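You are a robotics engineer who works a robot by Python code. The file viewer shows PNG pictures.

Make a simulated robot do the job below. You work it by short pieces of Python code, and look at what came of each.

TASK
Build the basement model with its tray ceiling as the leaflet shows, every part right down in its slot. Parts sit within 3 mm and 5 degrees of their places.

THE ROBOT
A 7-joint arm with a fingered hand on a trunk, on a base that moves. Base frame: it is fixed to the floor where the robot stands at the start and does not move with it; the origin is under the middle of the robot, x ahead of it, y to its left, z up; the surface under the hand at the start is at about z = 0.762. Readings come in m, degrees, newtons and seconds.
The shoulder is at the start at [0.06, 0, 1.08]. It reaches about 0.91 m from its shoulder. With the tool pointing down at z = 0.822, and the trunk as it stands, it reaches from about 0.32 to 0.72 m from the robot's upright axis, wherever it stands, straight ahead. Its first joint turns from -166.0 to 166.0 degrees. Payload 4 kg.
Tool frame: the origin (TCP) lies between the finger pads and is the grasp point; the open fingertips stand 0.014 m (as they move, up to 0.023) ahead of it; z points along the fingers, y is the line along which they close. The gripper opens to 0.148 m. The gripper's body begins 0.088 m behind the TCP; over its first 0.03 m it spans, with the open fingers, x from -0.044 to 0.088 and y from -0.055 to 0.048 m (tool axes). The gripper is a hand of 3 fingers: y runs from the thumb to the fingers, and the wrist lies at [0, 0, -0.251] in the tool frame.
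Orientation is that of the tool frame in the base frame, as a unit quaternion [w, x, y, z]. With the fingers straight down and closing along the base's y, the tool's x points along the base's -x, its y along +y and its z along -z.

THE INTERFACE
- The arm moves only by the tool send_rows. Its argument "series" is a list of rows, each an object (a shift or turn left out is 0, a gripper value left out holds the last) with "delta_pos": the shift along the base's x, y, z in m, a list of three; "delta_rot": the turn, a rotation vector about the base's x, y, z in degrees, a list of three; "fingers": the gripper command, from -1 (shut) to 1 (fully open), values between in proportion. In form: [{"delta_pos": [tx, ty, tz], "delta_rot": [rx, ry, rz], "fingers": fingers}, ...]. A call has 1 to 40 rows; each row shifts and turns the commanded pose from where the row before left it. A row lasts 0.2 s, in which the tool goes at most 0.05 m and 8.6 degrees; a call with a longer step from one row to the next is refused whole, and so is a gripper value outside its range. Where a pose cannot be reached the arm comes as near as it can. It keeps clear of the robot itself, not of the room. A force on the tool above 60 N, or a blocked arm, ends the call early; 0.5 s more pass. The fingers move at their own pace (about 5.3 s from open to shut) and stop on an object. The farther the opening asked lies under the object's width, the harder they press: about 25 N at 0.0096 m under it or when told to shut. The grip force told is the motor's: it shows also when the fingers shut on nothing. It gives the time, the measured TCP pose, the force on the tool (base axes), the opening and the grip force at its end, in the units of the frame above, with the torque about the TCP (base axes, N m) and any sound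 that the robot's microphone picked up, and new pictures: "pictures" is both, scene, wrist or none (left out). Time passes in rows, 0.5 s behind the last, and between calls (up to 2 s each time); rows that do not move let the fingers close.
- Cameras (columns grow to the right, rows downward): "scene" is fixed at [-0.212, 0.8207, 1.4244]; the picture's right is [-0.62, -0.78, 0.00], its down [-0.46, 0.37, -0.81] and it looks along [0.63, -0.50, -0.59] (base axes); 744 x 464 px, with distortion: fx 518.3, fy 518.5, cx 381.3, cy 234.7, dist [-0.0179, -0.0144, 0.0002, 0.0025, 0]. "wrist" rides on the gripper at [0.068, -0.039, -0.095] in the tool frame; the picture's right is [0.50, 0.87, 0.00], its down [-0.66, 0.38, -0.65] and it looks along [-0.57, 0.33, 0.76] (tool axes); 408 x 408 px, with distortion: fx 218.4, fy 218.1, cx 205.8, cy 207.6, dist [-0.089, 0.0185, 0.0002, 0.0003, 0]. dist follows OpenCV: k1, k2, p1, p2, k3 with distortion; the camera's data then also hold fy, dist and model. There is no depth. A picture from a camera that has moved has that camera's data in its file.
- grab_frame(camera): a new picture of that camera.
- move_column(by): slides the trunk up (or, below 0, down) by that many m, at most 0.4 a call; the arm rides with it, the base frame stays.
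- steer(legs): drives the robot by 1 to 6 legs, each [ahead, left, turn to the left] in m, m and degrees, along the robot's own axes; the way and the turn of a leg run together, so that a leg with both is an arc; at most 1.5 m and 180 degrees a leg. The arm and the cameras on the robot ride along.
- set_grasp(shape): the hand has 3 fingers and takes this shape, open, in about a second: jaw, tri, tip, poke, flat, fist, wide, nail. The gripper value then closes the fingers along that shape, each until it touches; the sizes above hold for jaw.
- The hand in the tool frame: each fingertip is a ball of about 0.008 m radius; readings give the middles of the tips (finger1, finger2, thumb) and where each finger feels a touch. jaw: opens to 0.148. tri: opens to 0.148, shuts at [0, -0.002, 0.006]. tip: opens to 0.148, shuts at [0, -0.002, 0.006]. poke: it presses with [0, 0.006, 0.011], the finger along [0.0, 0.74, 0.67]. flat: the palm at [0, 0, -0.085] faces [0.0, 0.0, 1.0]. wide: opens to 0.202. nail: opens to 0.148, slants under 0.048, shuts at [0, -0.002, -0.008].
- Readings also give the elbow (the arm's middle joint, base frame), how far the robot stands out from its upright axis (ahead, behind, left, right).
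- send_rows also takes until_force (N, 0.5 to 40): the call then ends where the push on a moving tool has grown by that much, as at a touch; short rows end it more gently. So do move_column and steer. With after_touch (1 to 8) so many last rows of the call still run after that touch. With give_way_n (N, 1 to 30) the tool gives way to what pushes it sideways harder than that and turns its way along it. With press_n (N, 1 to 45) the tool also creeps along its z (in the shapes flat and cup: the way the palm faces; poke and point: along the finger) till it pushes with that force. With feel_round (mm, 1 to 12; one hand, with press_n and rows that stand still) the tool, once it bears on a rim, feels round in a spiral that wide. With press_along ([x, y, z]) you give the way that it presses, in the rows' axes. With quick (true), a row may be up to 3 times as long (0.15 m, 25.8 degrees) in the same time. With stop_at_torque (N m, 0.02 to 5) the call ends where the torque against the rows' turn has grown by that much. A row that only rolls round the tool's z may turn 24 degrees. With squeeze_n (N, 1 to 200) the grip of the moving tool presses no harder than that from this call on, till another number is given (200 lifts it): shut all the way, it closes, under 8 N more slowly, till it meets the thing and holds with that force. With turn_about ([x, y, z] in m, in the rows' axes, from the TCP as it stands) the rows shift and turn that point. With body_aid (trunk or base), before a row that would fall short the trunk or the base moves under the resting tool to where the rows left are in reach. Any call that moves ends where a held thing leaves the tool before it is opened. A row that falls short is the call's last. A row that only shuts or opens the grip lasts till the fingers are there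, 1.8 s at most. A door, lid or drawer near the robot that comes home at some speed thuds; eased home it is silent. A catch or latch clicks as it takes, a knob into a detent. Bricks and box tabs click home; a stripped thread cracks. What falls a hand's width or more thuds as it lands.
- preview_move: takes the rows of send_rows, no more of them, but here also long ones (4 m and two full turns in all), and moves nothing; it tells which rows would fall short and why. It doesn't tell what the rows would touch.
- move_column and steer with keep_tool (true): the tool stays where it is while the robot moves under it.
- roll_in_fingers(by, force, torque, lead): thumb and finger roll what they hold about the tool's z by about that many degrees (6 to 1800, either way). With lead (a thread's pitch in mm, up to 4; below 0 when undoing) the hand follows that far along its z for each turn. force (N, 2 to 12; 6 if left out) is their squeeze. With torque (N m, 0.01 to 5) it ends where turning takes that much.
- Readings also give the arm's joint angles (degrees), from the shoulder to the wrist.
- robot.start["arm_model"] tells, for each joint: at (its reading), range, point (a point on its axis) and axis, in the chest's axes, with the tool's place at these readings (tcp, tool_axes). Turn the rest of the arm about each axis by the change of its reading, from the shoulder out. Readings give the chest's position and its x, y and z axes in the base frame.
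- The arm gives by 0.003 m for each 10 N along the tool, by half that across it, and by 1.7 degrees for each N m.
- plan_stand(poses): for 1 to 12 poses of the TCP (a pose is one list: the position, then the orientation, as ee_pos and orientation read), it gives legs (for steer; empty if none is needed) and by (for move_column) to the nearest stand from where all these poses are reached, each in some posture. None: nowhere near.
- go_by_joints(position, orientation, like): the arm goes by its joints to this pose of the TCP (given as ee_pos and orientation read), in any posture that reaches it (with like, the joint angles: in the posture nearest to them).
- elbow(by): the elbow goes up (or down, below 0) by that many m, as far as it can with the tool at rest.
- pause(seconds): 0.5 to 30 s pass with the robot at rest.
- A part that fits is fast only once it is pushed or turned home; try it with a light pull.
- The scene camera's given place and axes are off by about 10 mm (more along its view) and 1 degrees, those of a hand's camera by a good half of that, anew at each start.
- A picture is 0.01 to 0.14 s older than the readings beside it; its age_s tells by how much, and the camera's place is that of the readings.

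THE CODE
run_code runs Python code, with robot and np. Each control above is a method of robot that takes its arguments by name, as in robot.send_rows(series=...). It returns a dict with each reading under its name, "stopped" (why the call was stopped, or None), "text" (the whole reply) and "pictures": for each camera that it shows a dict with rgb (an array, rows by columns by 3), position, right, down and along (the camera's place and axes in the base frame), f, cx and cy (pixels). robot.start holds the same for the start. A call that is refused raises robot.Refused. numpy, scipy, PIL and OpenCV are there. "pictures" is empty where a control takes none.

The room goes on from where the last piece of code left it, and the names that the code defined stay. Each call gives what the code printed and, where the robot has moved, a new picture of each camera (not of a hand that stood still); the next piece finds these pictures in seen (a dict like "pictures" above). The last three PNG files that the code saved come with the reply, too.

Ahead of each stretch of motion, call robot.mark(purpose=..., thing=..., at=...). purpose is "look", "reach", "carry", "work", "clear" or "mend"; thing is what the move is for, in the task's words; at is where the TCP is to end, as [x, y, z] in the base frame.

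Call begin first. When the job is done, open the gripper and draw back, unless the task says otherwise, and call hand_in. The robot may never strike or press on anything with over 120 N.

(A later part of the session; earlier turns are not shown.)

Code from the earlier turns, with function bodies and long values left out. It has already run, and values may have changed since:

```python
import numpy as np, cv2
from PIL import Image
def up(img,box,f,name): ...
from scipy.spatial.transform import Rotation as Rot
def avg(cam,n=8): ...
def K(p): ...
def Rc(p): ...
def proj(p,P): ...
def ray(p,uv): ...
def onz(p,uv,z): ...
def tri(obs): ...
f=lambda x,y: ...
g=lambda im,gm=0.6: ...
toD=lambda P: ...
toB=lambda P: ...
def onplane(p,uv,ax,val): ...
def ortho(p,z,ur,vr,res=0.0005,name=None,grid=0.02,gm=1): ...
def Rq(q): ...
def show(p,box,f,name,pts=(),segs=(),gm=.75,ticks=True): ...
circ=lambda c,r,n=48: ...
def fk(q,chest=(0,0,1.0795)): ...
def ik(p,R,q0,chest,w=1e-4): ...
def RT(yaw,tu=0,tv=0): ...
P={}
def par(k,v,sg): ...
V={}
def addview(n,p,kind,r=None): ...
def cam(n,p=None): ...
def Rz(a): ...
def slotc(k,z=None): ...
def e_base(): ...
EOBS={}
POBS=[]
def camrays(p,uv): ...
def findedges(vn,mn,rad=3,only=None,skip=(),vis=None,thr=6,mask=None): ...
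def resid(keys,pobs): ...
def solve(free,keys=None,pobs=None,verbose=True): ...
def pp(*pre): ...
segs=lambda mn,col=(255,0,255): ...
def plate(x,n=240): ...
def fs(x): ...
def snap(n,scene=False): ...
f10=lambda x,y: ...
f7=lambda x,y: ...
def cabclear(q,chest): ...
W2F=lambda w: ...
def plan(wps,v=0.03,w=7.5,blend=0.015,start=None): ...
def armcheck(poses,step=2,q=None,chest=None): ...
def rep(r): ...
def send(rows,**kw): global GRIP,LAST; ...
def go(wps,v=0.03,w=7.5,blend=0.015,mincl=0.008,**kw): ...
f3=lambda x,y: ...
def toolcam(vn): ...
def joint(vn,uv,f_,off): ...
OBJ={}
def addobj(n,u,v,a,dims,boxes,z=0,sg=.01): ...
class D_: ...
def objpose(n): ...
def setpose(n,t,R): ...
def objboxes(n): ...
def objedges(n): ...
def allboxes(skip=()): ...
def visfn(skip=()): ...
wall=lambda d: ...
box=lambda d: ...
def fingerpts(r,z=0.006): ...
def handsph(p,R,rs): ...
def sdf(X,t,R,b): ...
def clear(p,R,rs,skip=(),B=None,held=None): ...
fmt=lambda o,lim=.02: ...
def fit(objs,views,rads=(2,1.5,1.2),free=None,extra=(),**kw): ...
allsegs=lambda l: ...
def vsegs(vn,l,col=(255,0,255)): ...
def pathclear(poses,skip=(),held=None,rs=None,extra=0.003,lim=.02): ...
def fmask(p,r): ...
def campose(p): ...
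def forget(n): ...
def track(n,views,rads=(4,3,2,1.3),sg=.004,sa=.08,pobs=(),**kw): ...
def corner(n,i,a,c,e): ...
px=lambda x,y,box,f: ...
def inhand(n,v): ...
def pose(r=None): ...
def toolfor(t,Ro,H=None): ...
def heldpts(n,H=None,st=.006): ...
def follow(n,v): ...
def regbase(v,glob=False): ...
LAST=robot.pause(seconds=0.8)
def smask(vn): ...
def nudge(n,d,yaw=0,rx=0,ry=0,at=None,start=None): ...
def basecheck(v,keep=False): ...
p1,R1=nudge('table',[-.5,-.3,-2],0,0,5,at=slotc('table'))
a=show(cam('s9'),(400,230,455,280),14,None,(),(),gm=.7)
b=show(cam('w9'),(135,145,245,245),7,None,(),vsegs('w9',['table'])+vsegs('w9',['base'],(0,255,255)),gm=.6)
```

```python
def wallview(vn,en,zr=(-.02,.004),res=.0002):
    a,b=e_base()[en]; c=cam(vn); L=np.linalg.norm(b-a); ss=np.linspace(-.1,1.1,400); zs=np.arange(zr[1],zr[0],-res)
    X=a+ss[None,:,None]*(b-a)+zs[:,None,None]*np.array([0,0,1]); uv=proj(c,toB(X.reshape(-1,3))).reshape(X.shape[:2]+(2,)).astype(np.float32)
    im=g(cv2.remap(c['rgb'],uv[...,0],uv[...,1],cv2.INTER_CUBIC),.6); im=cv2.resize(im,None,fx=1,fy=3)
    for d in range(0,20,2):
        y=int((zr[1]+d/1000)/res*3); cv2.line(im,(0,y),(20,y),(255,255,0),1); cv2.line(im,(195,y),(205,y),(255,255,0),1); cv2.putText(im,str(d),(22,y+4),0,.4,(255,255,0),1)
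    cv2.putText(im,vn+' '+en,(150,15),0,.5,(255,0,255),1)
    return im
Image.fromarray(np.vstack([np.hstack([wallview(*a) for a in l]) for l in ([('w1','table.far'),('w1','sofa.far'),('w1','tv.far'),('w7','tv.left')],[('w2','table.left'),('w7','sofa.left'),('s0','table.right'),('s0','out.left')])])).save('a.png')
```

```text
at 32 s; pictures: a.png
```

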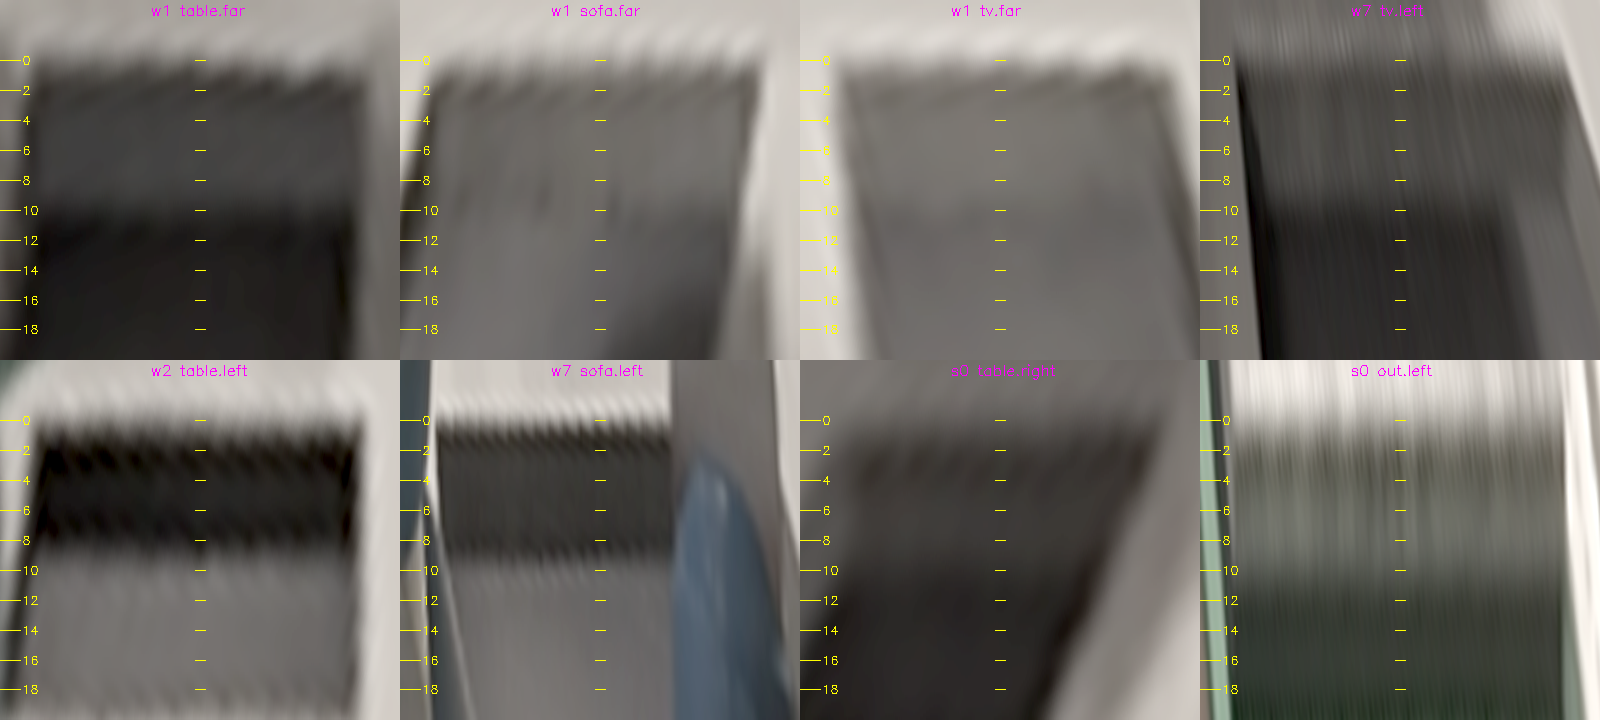

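```python
robot.mark(purpose='work',thing='orange table',at=toB(pose()[0]-[0,0,.005]).tolist())
send([{}]*4,press_n=8,feel_round=2); snap('w10',True); print('is',pose()[0])
follow('table','w10'); regbase('w10'); track('table',['w10','s10'],(3,2,1.5,1.2)); basecheck('s10')
a=show(cam('s10'),(400,230,455,280),14,None,(),(),gm=.7); b=show(cam('w10'),(135,145,245,245),7,None,(),vsegs('w10',['table'])+vsegs('w10',['base'],(0,255,255)),gm=.6)
Image.fromarray(np.hstack([a,b])).save('a.png')
```

```text
t 49.0 stop: None | pos [362.5 196.9 809.5] yaw 32.8 zaxis [ 0.0514 -0.001  -0.9987] F [-1.  -0.7 10. ] T [-0.1  -0.1  -0.03] w 0.0254 grip 10.3
   tips [[10.8, 6.0, 4.5], [-18.0, 10.8, 4.7], [0.7, -19.4, 3.8]] q [-37.9, 10.7, 2.6, 116.4, -2.6, 50.7, -88.9] chest z 0.9006 cab 115
    ['mean force: [-1.19, -0.52, 4.6]', 'touch: [[0.0063, 0.0029, 0.0043], [-0.0148, 0.0073, 0.0068], [0.0005, -0.0166, 0.0086]]', "joints allow a turn about the tool's z of: [270.0, -90.0]", 'the tool went since the first touch: [0.0001, 0.0005, 0.0]']
is [0.3619 0.1965 0.8078]
w10.tx -0.8±0.1; w10.rx 0.3±0.6; w10.ty 0.2±0.1; w10.ry 0.2±0.6; w10.tz -1.0±0.1; w10.rz 0.3±0.6
n 59 median px 0.12386228344227561
table pos [378.3 198.4 786.4] yaw,rx,ry [ 0.04 -0.97 -0.85] sd [0.25 0.32 0.23 0.35 0.47 0.42]
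base shift mm,mm,mrad [ 0.11 -0.08 -1.21]
at 49 s; pictures: scene, wrist, a.png
```

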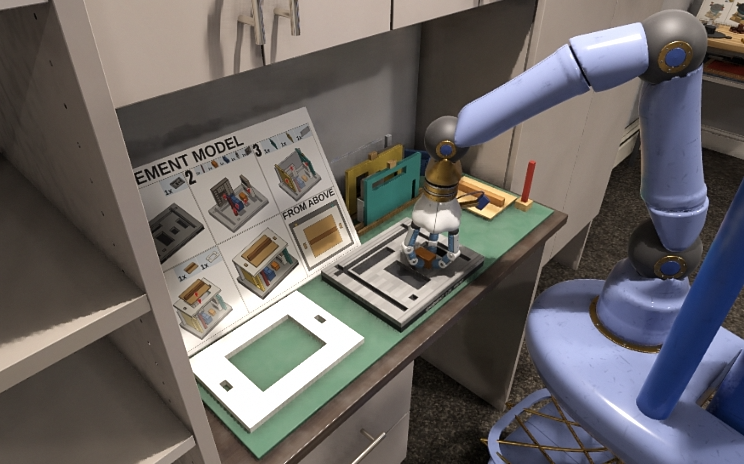

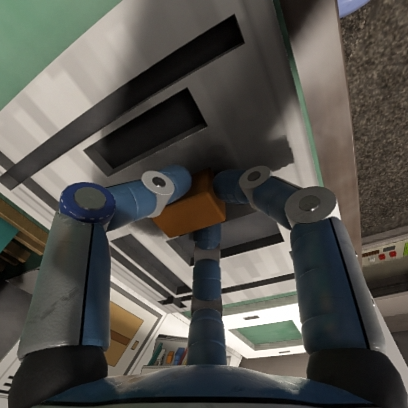

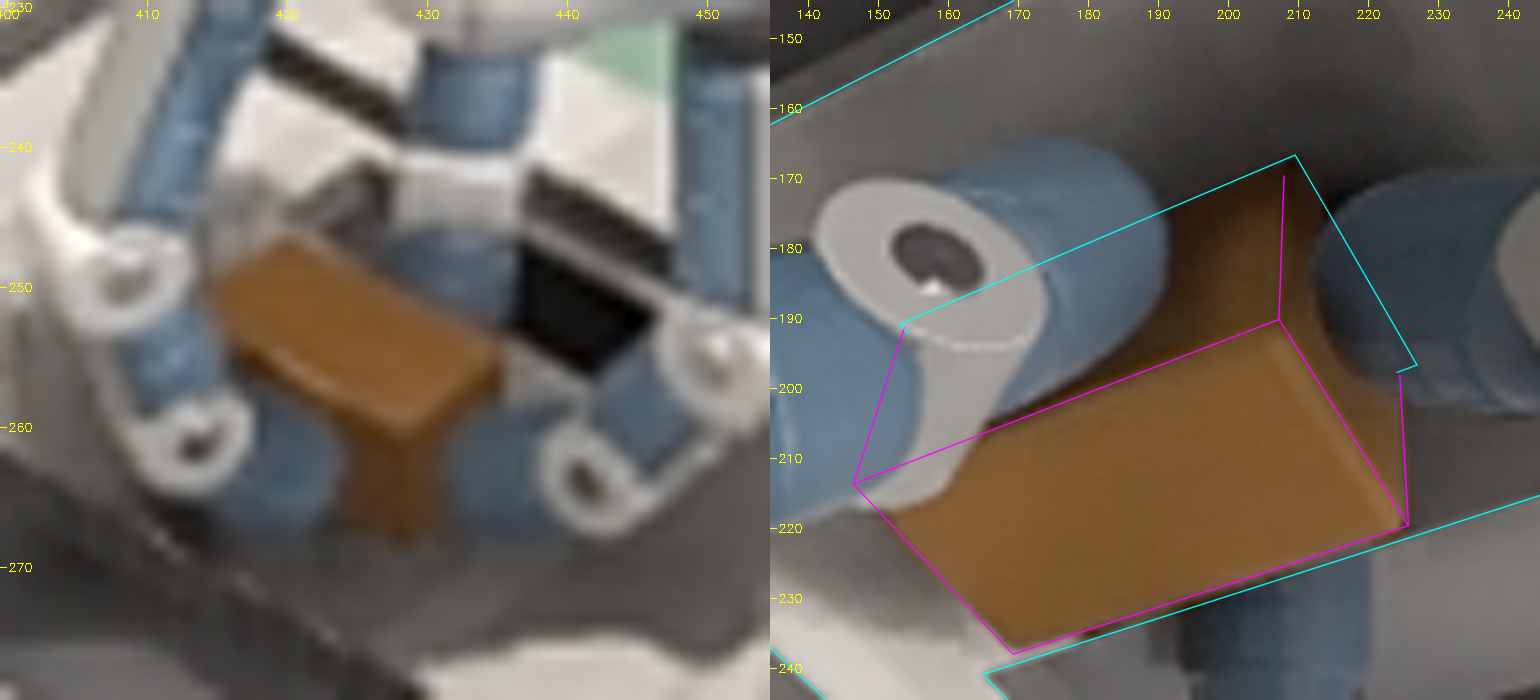

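```python
def ballsegs(c,X,r,col=(255,255,0)):
    X=toB(X); d=X-c['position']; d/=np.linalg.norm(d); a=np.cross(d,[0,0,1]); a/=np.linalg.norm(a); b=np.cross(d,a)
    Q=[X+r*(a*np.cos(t)+b*np.sin(t)) for t in np.linspace(0,2*np.pi,25)]
    return [(Q[i],Q[i+1],col) for i in range(24)]
def tipsegs(v,wv=None):
    p,R=campose(V[wv or 'w'+v[1:]]['p']); c=cam(v) if v[0]=='s' else cam('W',V[v]['p'])
    return c,sum([ballsegs(c,p+R@np.array(t),.008) for t in V[v]['r']['fingertips']],[])
c,sg_=tipsegs('s9'); a=show(c,(400,230,455,280),14,None,(),sg_,gm=.6)
c,sg_=tipsegs('w9'); b=show(c,(150,150,260,250),7,None,(),sg_,gm=.6)
Image.fromarray(np.hstack([a,b])).save('a.png')
c,sg_=tipsegs('s1'); a=show(c,(395,215,495,285),10,None,(),sg_,gm=.7)
c,sg_=tipsegs('s2'); b=show(c,(420,125,500,195),10,None,(),sg_,gm=.7)
Image.fromarray(np.hstack([a,b])).save('b.png')
c,sg_=tipsegs('w1'); show(c,(0,90,408,310),4,'c.png',(),sg_,gm=.7);
```

```text
at 49 s; pictures: a.png, b.png, c.png
```

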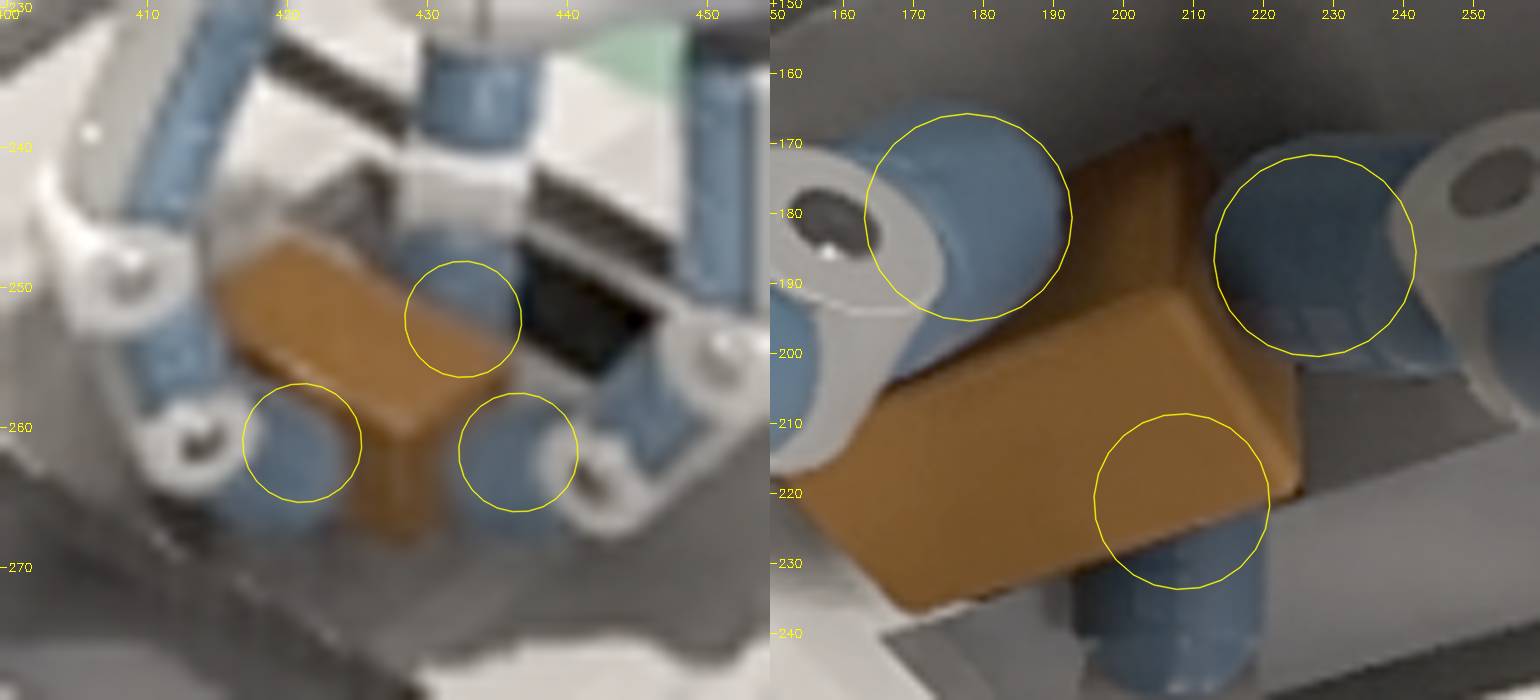

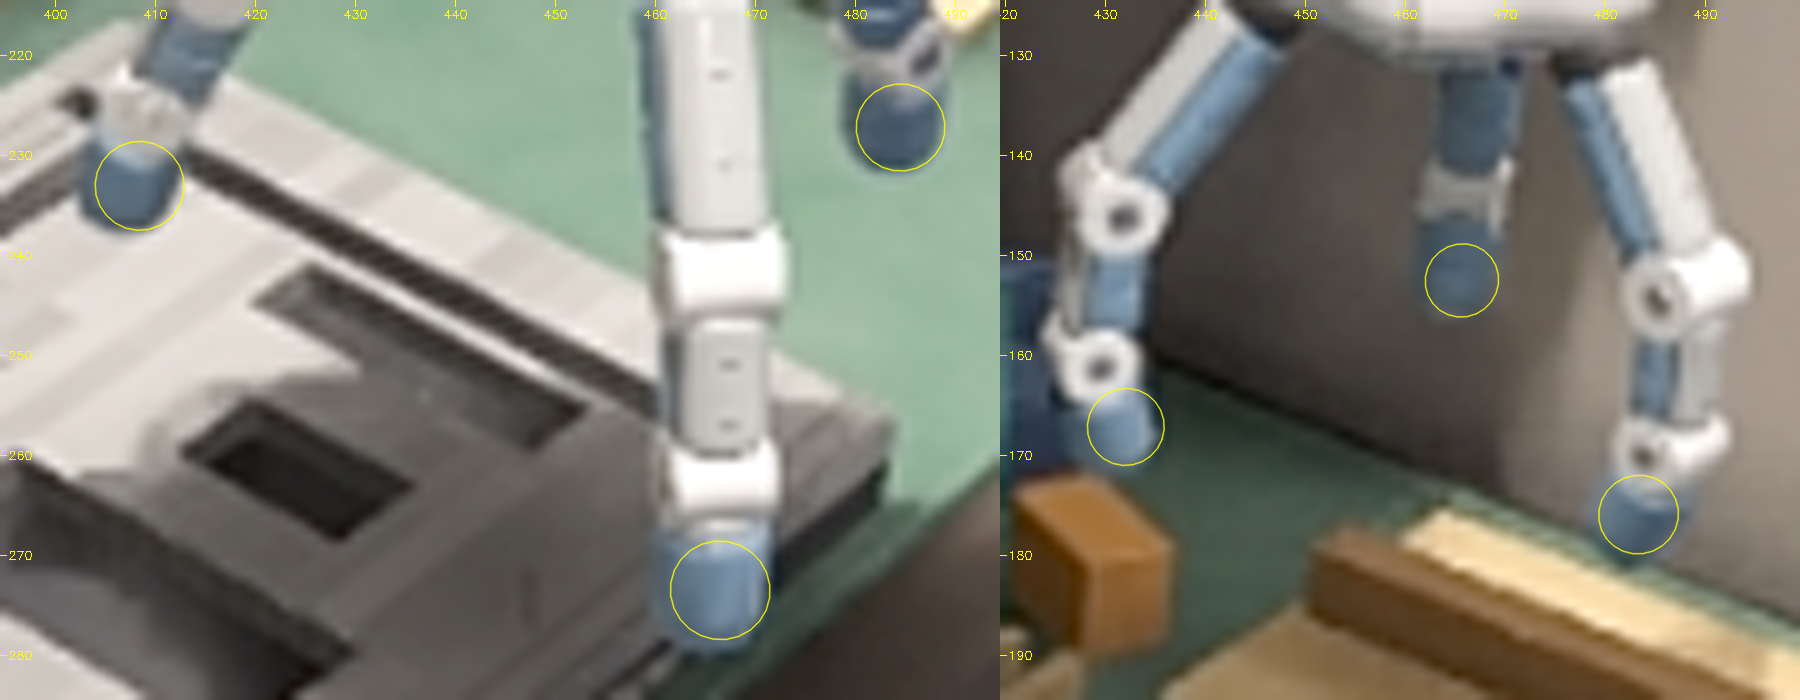

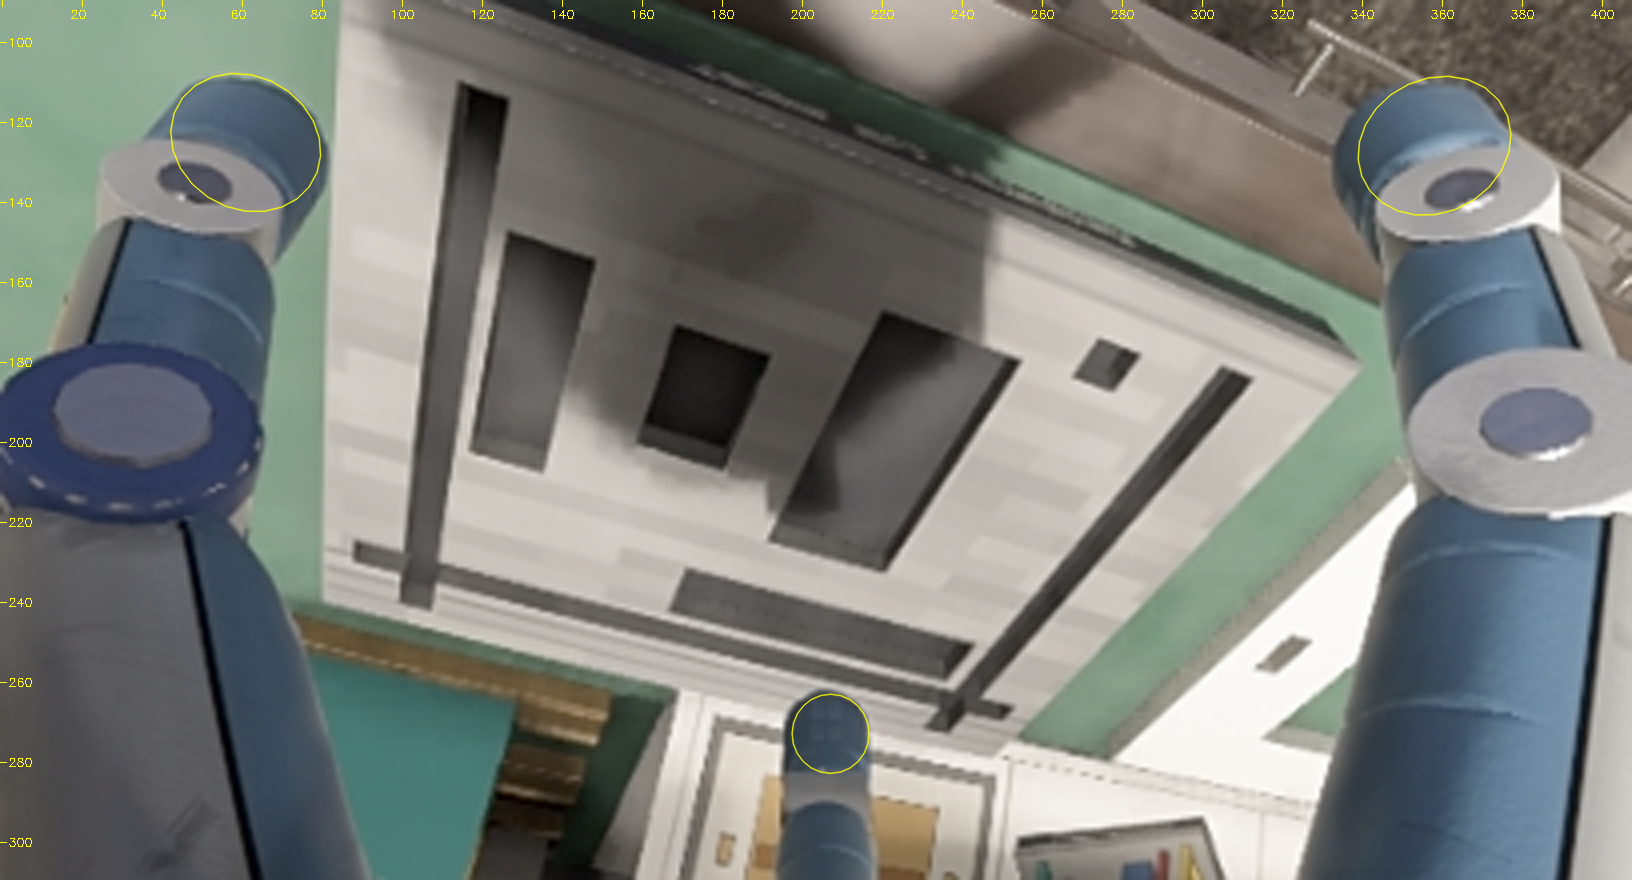

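```python
p0,R0=pose()
robot.mark(purpose='clear',thing='orange table',at=toB(p0+[0.005,-.01,.045]).tolist())
send([{'delta_pos':[0,0,.003]},{'fingers':W2F(.046)},{},{}])
go([(p0+[0,0,.025],R0),(p0+[0.008,-.015,.05],R0)],v=.02); snap('w11',True)
POBS.clear()
for v,offs in (('s1',[(-.8,1.3),(-1.2,.5),(-.7,.5)]),('s2',[(-.3,.9),(-.6,.8),(-.5,.7)]),('s9',[(-.7,1.4),(-1.5,1.6),None]),('w1',[(-4.5,1.8),(-.7,-.3),(1.2,1)])):
    p,R=campose(V['w'+v[1:]]['p']); c,_=tipsegs(v)
    for t,o in zip(V[v]['r']['fingertips'],offs):
        if o: X=p+R@np.array(t); POBS.append((v,(lambda X=X:X),proj(c,toB(X))[0]+o,.5 if v[0]=='s' else 1.2))
setpose('table',slotc('table')-[0,0,.01],Rz(P['base.a']))
m0=P['mat.z']; regbase('w11',True); pp('S','base.out','teal.u','teal.v','teal.h','sofa')
setpose('table',slotc('table')-[0,0,.01],Rz(P['base.a']))
track('table',['w11','s11'],(3,2,1.5,1.2)); print(slotc('table'))
a=show(cam('s11'),(400,230,455,280),14,None,(),vsegs('s11',['table']),gm=.7); b=show(cam('w11'),(145,115,255,215),7,None,(),vsegs('w11',['table'])+vsegs('w11',['base'],(0,255,255)),gm=.6)
Image.fromarray(np.hstack([a,b])).save('a.png')
```

```text
t 51.0 stop: None | pos [363.6 196.5 809.4] yaw 32.8 zaxis [ 0.0432 -0.0007 -0.9991] F [-0.1  0.   7.1] T [-0.02  0.21  0.01] w 0.0482 grip 4.0
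   tips [[24.2, 15.0, 4.4], [-29.0, 17.3, 5.9], [-0.1, -30.8, 6.2]] q [-37.5, 10.7, 2.6, 116.0, -2.2, 51.3, -89.4] chest z 0.9004 cab 113
    ['mean force: [1.4, 0.12, 6.17]', 'touch: [[0.0241, 0.0141, 0.0142], -, -]', "joints allow a turn about the tool's z of: [270.0, -90.0]"]
rows 5 cabinet clearance mm [105  89  85] ik err 0.0 q [-38.   7.  -0. 112.  -2.  59. -93.]
t 52.5 stop: None | pos [369.8 182.1 855.6] yaw 33.0 zaxis [ 0.0508 -0.0072 -0.9987] F [-0.  -0.1 -0.7] T [-0.01  0.   -0.01] w 0.0464 grip 0.1
   tips [[26.4, 15.3, 5.7], [-26.7, 16.3, 5.7], [-0.1, -30.8, 6.2]] q [-36.0, 6.6, 2.1, 112.3, -2.3, 58.8, -91.7] chest z 0.9004 cab 87
    ["joints allow a turn about the tool's z of: [270.0, -80.0]"]
n 2718 median px 0.11236411518798853
W.rx 2.7±0.9; W.tx -0.8±0.5; W.ry 0.1±1.2; W.ty 0.9±0.4; W.rz -5.6±1.2; W.tz -2.2±0.4; mat.z 773.0±0.7; base.u 400.6±0.4; base.v 228.3±0.4; base.a 12.4±1.5; base.z 794.5±0.5
w11.tx 0.1±0.3; w11.rx -0.4±1.0; w11.ty 0.2±0.3; w11.ry 0.4±1.0; w11.tz 0.0±0.2; w11.rz -0.8±0.9
S.rx 2.9±1.2; S.tx 6.1±1.5; S.ry 12.1±1.4; S.ty -5.1±1.2; S.rz -10.2±1.1; S.tz 12.7±1.5; base.out.u 0.0±0.0; base.out.v 0.0±0.0; base.out.du 199.9±0.3; base.out.dv 249.8±0.4; teal.u 559.8±0.5; teal.v 87.2±0.5; teal.h 117.8±0.5; sofa.u 651.6±0.8; sofa.v -93.5±0.6; sofa.a 2109.4±2.7; sofa.z 0.0±0.0; sofa.rx 0.0±0.0; sofa.ry 0.0±0.0; sofa.x 36.9±0.2; sofa.y 83.2±0.5; sofa.h 29.9±0.2; sofa.t 9.6±0.2; sofa.H 49.4±0.4; sofa.aw 7.3±0.3; sofa.ah 37.7±0.3; sofa.ax 16.1±0.2
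n 51 median px 0.1369132916755342
table pos [376.3 198.4 785.6] yaw,rx,ry [-0.09  0.39 -1.51] sd [0.35 0.46 0.34 0.56 0.77 0.78]
[0.376  0.1977 0.7945]
at 52 s; pictures: scene, wrist, a.png
```

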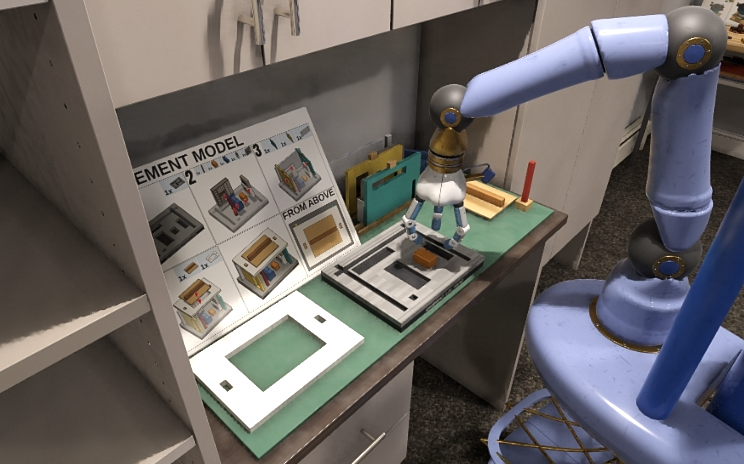

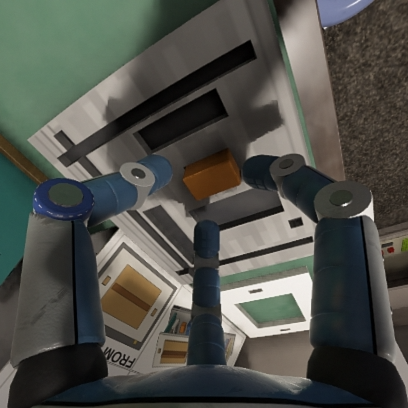

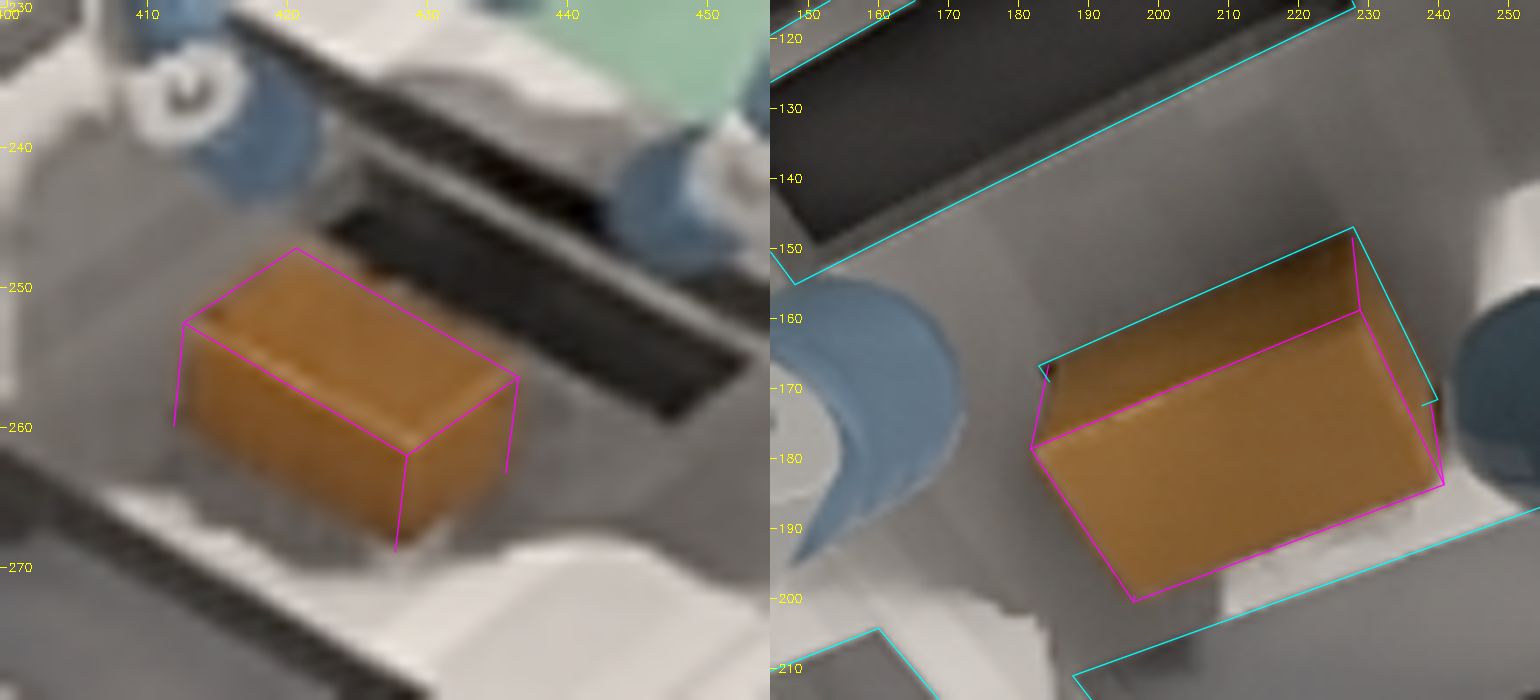

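```python
c=cam('w3'); zd=P['mat.z']-.003
ortho(c,zd,(0.45,0.78),(-0.26,0.0),0.0004,'a.png',0.02,.45)
tl,Rl=objpose('leaf')
def leafview(vn,vr,sr,res=.0003,gm=.8):
    c=cam(vn); vs=np.arange(vr[1],vr[0],-res); ss=np.arange(sr[1],sr[0],-res)
    X=tl+(vs[None,:,None]-tl[1])*np.array([-0.008,1,0])+ss[:,None,None]*Rl[:,2]; uv=proj(c,toB(X.reshape(-1,3))).reshape(X.shape[:2]+(2,)).astype(np.float32)
    return g(cv2.remap(c['rgb'],uv[...,0],uv[...,1],cv2.INTER_LANCZOS4),gm)
Image.fromarray(np.hstack([leafview(v,(.37,.53),(0.0,.29)) for v in ('w0','w1','s0')])).save('b.png')
show(cam('w2'),(0,110,70,200),10,'c.png',gm=.5);
```

```text
at 52 s; pictures: a.png, b.png, c.png
```

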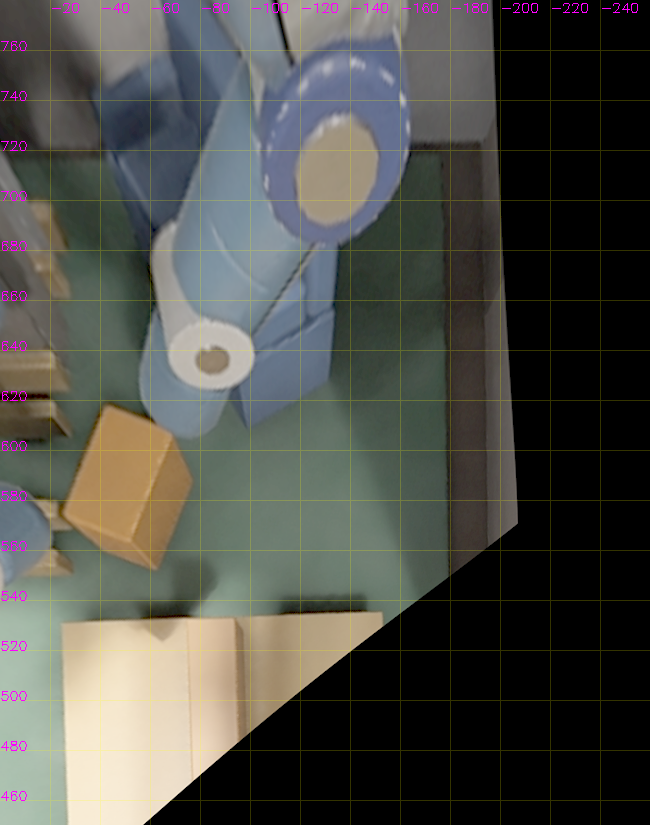

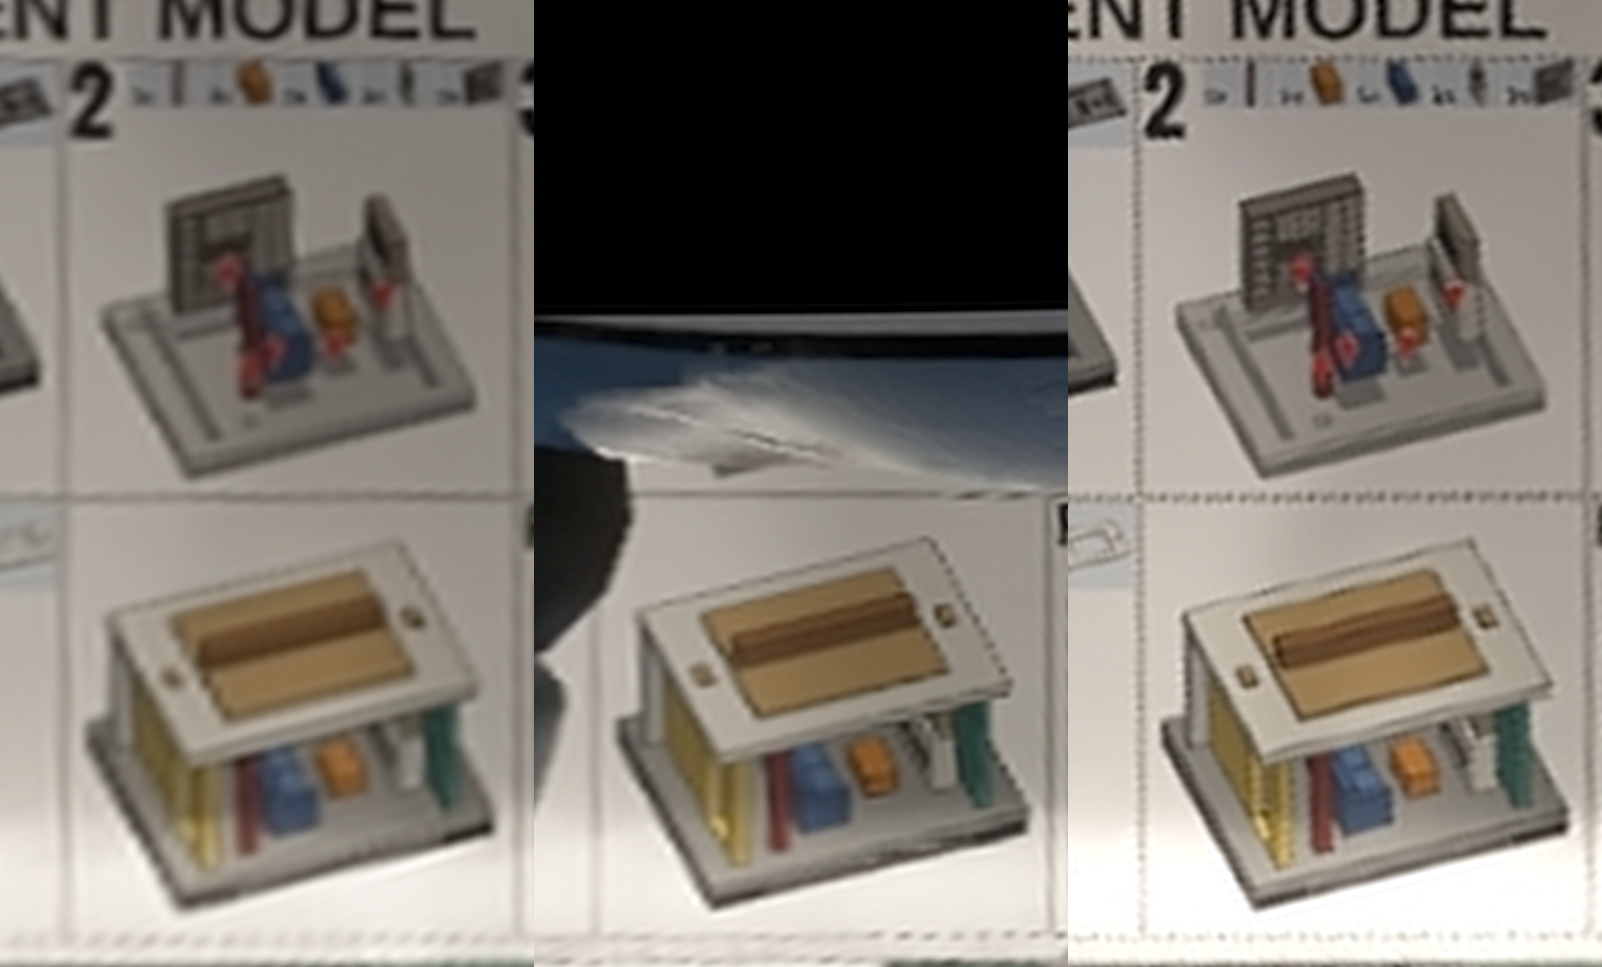

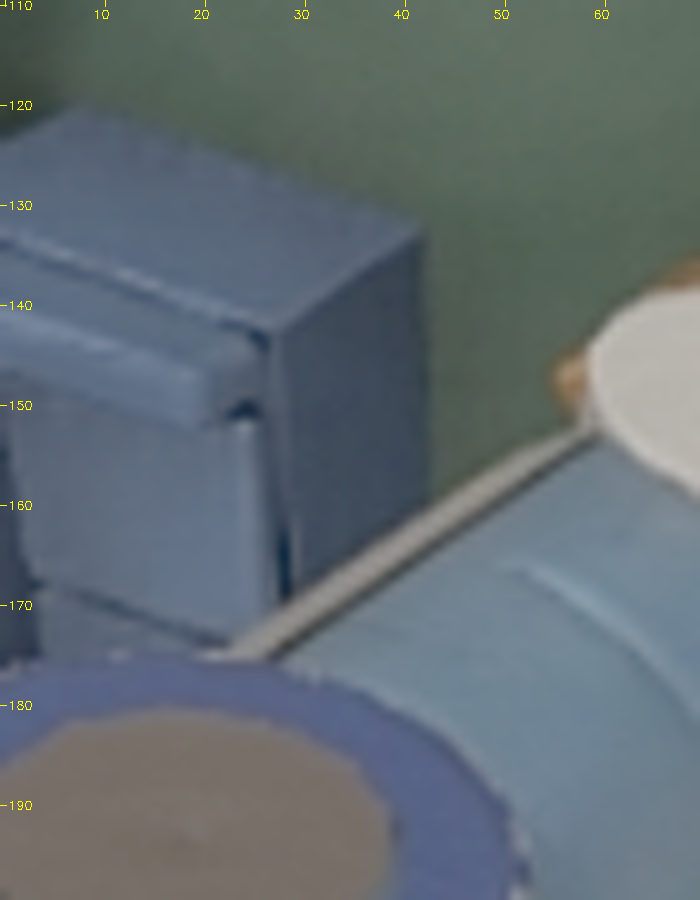

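```python
c=cam('s0'); print(onplane(c,[(504,186),(520,90),(536,0),(539,-10)],1,-0.197))
for u in (.43,.45): print(onplane(c,[(263,65),(392,30),(478,6.5)],0,u))
OBJ['room']['boxes']=lambda d:[(.718,.9,-.3,.9,-.1,1),(.43,.9,-.3,-.193,-.1,1),(.425,.9,-.3,.9,.444,1),(.26,.9,-.3,.9,-.1,0),(.26,.9,.69,.9,-.1,1)]
P['plate.u'],P['plate.v'],P['plate.a']=P['base.u'],P['base.v'],P['base.a']
for n in ('post','hold','rails','tv'): P[n+'.u']-=.0005; P[n+'.v']-=.0005
_fp=fingerpts
def fingerpts(r,z=.0055):
    F=_fp(r,z).copy(); F[-5:,2]=np.linspace(.0105,.009,5); return F
t,Ro=objpose('sofa'); sa=np.degrees(P['sofa.a'])
for nm,dy,off in (('th back',-90,.008),('th seat',-270,-.008)):
    for tu,tv in ((0,0),(5,0),(8,0),(8,-4),(6,4)):
        R=RT(sa+dy,tu,tv); p=t+Ro@[off,0,0.0235]-R[:,2]*.005
        H=(R.T@(t-p),R.T@Ro); pe,Re=toolfor(slotc('sofa')-[0,0,.01],Rz(P['base.a']-np.pi/2),H)
        print(nm,round(sa+dy),tu,tv,fmt(clear(p,R,.044,skip=('sofa',))),'|',fmt(clear(pe,Re,.042,skip=('sofa',))), '| walls',fmt({i:clear(p,R,.044,B=[b])['room'] for i,b in enumerate([b for b in allboxes() if b[0]=='room'][:2])},.03))
```

```text
[[ 0.442  -0.197   0.7694]
 [ 0.4445 -0.197   1.0139]
 [ 0.4439 -0.197   1.2004]
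 [ 0.4412 -0.197   1.2194]]
[[0.43   0.4753 1.2227]
 [0.43   0.2478 1.2224]
 [0.43   0.0308 1.223 ]]
[[0.45   0.4618 1.2151]
 [0.45   0.2255 1.2148]
 [0.45   0.0002 1.2154]]
th back 31 0 0 gray:f2 -3.3 room:body 9.6 rails:f2 10.4 fire:body 10.8 | plate:f1 4.0 table:f2 10.6 | walls 0:body 9.6 1:cam 16.2
th back 31 5 0 gray:f2 -4.0 fire:f2 10.0 room:f1 10.2 rails:f2 11.7 | plate:f1 0.3 table:f2 10.6 | walls 1:cam 16.2 0:body 18.1
th back 31 8 0 gray:f2 -4.1 fire:f2 7.2 room:f1 7.9 rails:f2 12.5 | plate:f1 -1.8 table:f2 10.4 room:f1 19.7 | walls 1:cam 16.2 0:body 23.4
th back 31 8 -4 gray:f2 -7.6 fire:f2 3.9 room:f1 7.9 rails:f2 10.6 | plate:f1 -1.8 table:f2 10.7 room:f1 19.8 | walls 0:body 23.4 1:cam 23.7
th back 31 6 4 gray:f2 -0.3 room:cam 9.0 fire:f2 11.9 rails:f2 13.9 | plate:f1 -0.4 table:f2 10.4 | walls 1:cam 9.0 0:body 19.8
th seat -149 0 0 room:f1 -13.0 fire:th 6.2 gray:cam 7.8 | table:th -6.5 plate:f1 4.0 | walls 0:f1 -13.0 1:f2 25.4
th seat -149 5 0 room:f1 -8.3 gray:cam 3.3 fire:th 8.0 | table:th -6.8 plate:th 2.1 | walls 0:f1 -8.3 1:f2 25.4
th seat -149 8 0 room:f1 -5.3 gray:cam 2.1 fire:th 9.4 | table:th -7.5 plate:th 1.0 | walls 0:f1 -5.3 1:f2 25.4
th seat -149 8 -4 room:f1 -5.3 gray:cam -3.3 fire:th 6.7 rails:th 18.2 | table:th -10.4 plate:th -1.5 | walls 0:f1 -5.3 1:f2 28.9
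th seat -149 6 4 room:f1 -7.3 gray:cam 9.4 fire:th 11.6 | table:th -6.4 plate:f2 -0.7 | walls 0:f1 -7.3 1:body 21.0
at 52 s; pictures: none, as the robot has not moved
```

```python
def cabclear(q,chest):
    _,_,pts,_=fk(q,chest); pts=toD(pts); m=9
    for a,b,r0,r1 in ((pts[1],pts[3],.06,.055),(pts[3],pts[4],.055,.048),(pts[4],pts[5],.044,.040)):
        X=np.linspace(a,b,20)
        for cu,cz in ((0.43,1.216),(0.395,1.235)):
            du=cu-X[:,0]; dz=cz-X[:,2]
            d=np.where((du>0)&(dz>0),np.hypot(du,dz),np.maximum(du,dz))-np.linspace(r0,r1,20); m=min(m,d.min())
    return m
for oy in (0,.004,.007):
  for dyaw in (0,-4):
    for tu,tv in ((0,0),(2,2)):
        R=RT(sa-90+dyaw,tu,tv); p=t+Ro@[.007,oy,0.0235]-R[:,2]*.005
        H=(R.T@(t-p),R.T@Ro); pe,Re=toolfor(slotc('sofa')-[0,0,.01],Rz(P['base.a']-np.pi/2),H)
        print(oy,dyaw,tu,tv,fmt(clear(p,R,.041)),'|',fmt(clear(pe,Re,.041,skip=('sofa',))))
for tu,tv in ((0,0),(4,-3)):
    R=RT(sa-90,tu,tv); p=t+Ro@[-.0137+.004,0,0.044]-R[:,2]*.005
    print('backrest',fmt(clear(p,R,.023)))
```

```text
0 0 0 0 gray:f2 -1.6 sofa:f1 0.0 room:body 9.1 fire:body 11.2 rails:f2 13.0 | plate:f1 4.0 table:f2 10.8
0 0 2 2 gray:f2 -0.2 sofa:f2 0.0 room:cam 11.7 fire:body 14.0 rails:f2 14.1 | plate:f1 2.5 table:f2 10.7
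0 -4 0 0 sofa:f2 -2.5 gray:f2 2.1 room:body 10.4 fire:body 12.4 rails:f2 14.0 | plate:f1 4.0 table:f1 8.4
0 -4 2 2 sofa:f2 -2.5 gray:f2 2.9 room:f1 12.7 fire:body 14.6 rails:f2 15.1 | plate:f1 2.7 table:f1 8.3
0.004 0 0 0 gray:f2 -0.0 sofa:f1 0.0 fire:body 11.8 room:body 12.5 rails:f2 14.1 | plate:f1 4.0 table:f2 7.7
0.004 0 2 2 sofa:f2 0.0 gray:f2 1.7 room:cam 9.6 fire:f2 13.7 rails:f2 15.2 | plate:f1 2.5 table:f2 7.7
0.004 -4 0 0 sofa:f2 -2.5 gray:f2 2.6 fire:body 12.3 room:body 13.9 rails:f2 15.7 | plate:f1 4.0 table:f2 10.5
0.004 -4 2 2 sofa:f2 -2.5 gray:f2 4.1 room:cam 12.6 fire:body 15.4 rails:f2 16.7 | plate:f1 2.7 table:f2 10.4
0.007 0 0 0 sofa:f2 0.0 gray:f2 1.5 fire:body 11.4 room:cam 11.8 rails:f2 15.3 | plate:f1 4.0 table:f2 5.7
0.007 0 2 2 sofa:f2 0.0 gray:f2 3.2 room:cam 8.1 fire:f2 12.3 rails:f2 16.4 | plate:f1 2.5 table:f2 5.7
0.007 -4 0 0 sofa:f2 -2.5 gray:f2 3.8 fire:body 12.8 room:f1 14.0 rails:f2 16.7 | plate:f1 4.0 table:f2 8.6
0.007 -4 2 2 sofa:f2 -2.5 gray:f2 5.5 room:cam 11.1 fire:body 15.3 rails:f2 17.7 | plate:f1 2.7 table:f2 8.5
backrest room:body 0.5 sofa:f1 1.7
backrest sofa:f1 1.6 room:cam 6.7 gray:f2 18.5
at 52 s; pictures: none, as the robot has not moved
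```

```python
Rg=RT(sa-90,4,-4); pg=t+Ro@[-.0137+.004,0,0.044]-Rg[:,2]*.005
wps=[((.46,-.02,.865),RT(31,3,-2),.036),((.53,-.08,.868),Rg,.032),(pg+[-.012,.004,.036],Rg,.032)]
rows,poses=plan(wps); 
if pathclear(poses)>.005:
    robot.mark(purpose='reach',thing='blue sofa',at=toB(pg).tolist())
    go(wps); snap('w12',True); print(wps[-1][0],pose()[0])
    fit(['sofa'],['s0','w2','w3','w12'],(2,1.5,1.2),extra=['w12']); pp('sofa','w12')
    show(cam('w12'),(0,0,408,408),3,'b.png',(),vsegs('w12',['sofa','fire','gray','yel','tv','teal']),gm=.55);
```

```text
clear: fire:f2@14 9.9 gray:f2@16 11.6 room:cam@16 12.6 teal:f2@11 15.0
rows 17 cabinet clearance mm [81 69 58 46 33 22 22 38 45] ik err 0.0 q [  -1.   49.    0.   46.   -4.   81. -128.]
t 56.3 stop: None | pos [644.3 -96.4 857.7] yaw 30.8 zaxis [ 0.071  -0.0692 -0.9951] F [0.4 0.  0.3] T [ 0.02 -0.   -0.01] w 0.0303 grip 0.0
   tips [[21.3, 12.0, 5.9], [-19.8, 12.0, 6.0], [-0.4, -24.3, 5.9]] q [-5.1, 48.7, -10.5, 46.3, 4.7, 80.9, -131.0] chest z 0.901 cab 46
    ["joints allow a turn about the tool's z of: [320.0, -50.0]"]
[ 0.6442 -0.0975  0.858 ] [ 0.6449 -0.0971  0.8575]
n 295 median px 0.20774091775491418
sofa.u 651.6±0.2; sofa.v -93.6±0.1; sofa.a 2107.9±1.6; sofa.z 0.0±0.0; sofa.rx 0.0±0.0; sofa.ry 0.0±0.0; sofa.x 36.9±0.2; sofa.y 83.1±0.3; sofa.h 29.8±0.2; sofa.t 9.5±0.1; sofa.H 49.2±0.2; sofa.aw 7.3±0.1; sofa.ah 37.5±0.2; sofa.ax 16.7±0.2; w12.tx 0.4±0.2; w12.rx 0.6±1.3; w12.ty -0.2±0.2; w12.ry 0.6±1.3; w12.tz -0.2±0.3; w12.rz 0.1±1.4
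at 56 s; pictures: scene, wrist, b.png
```

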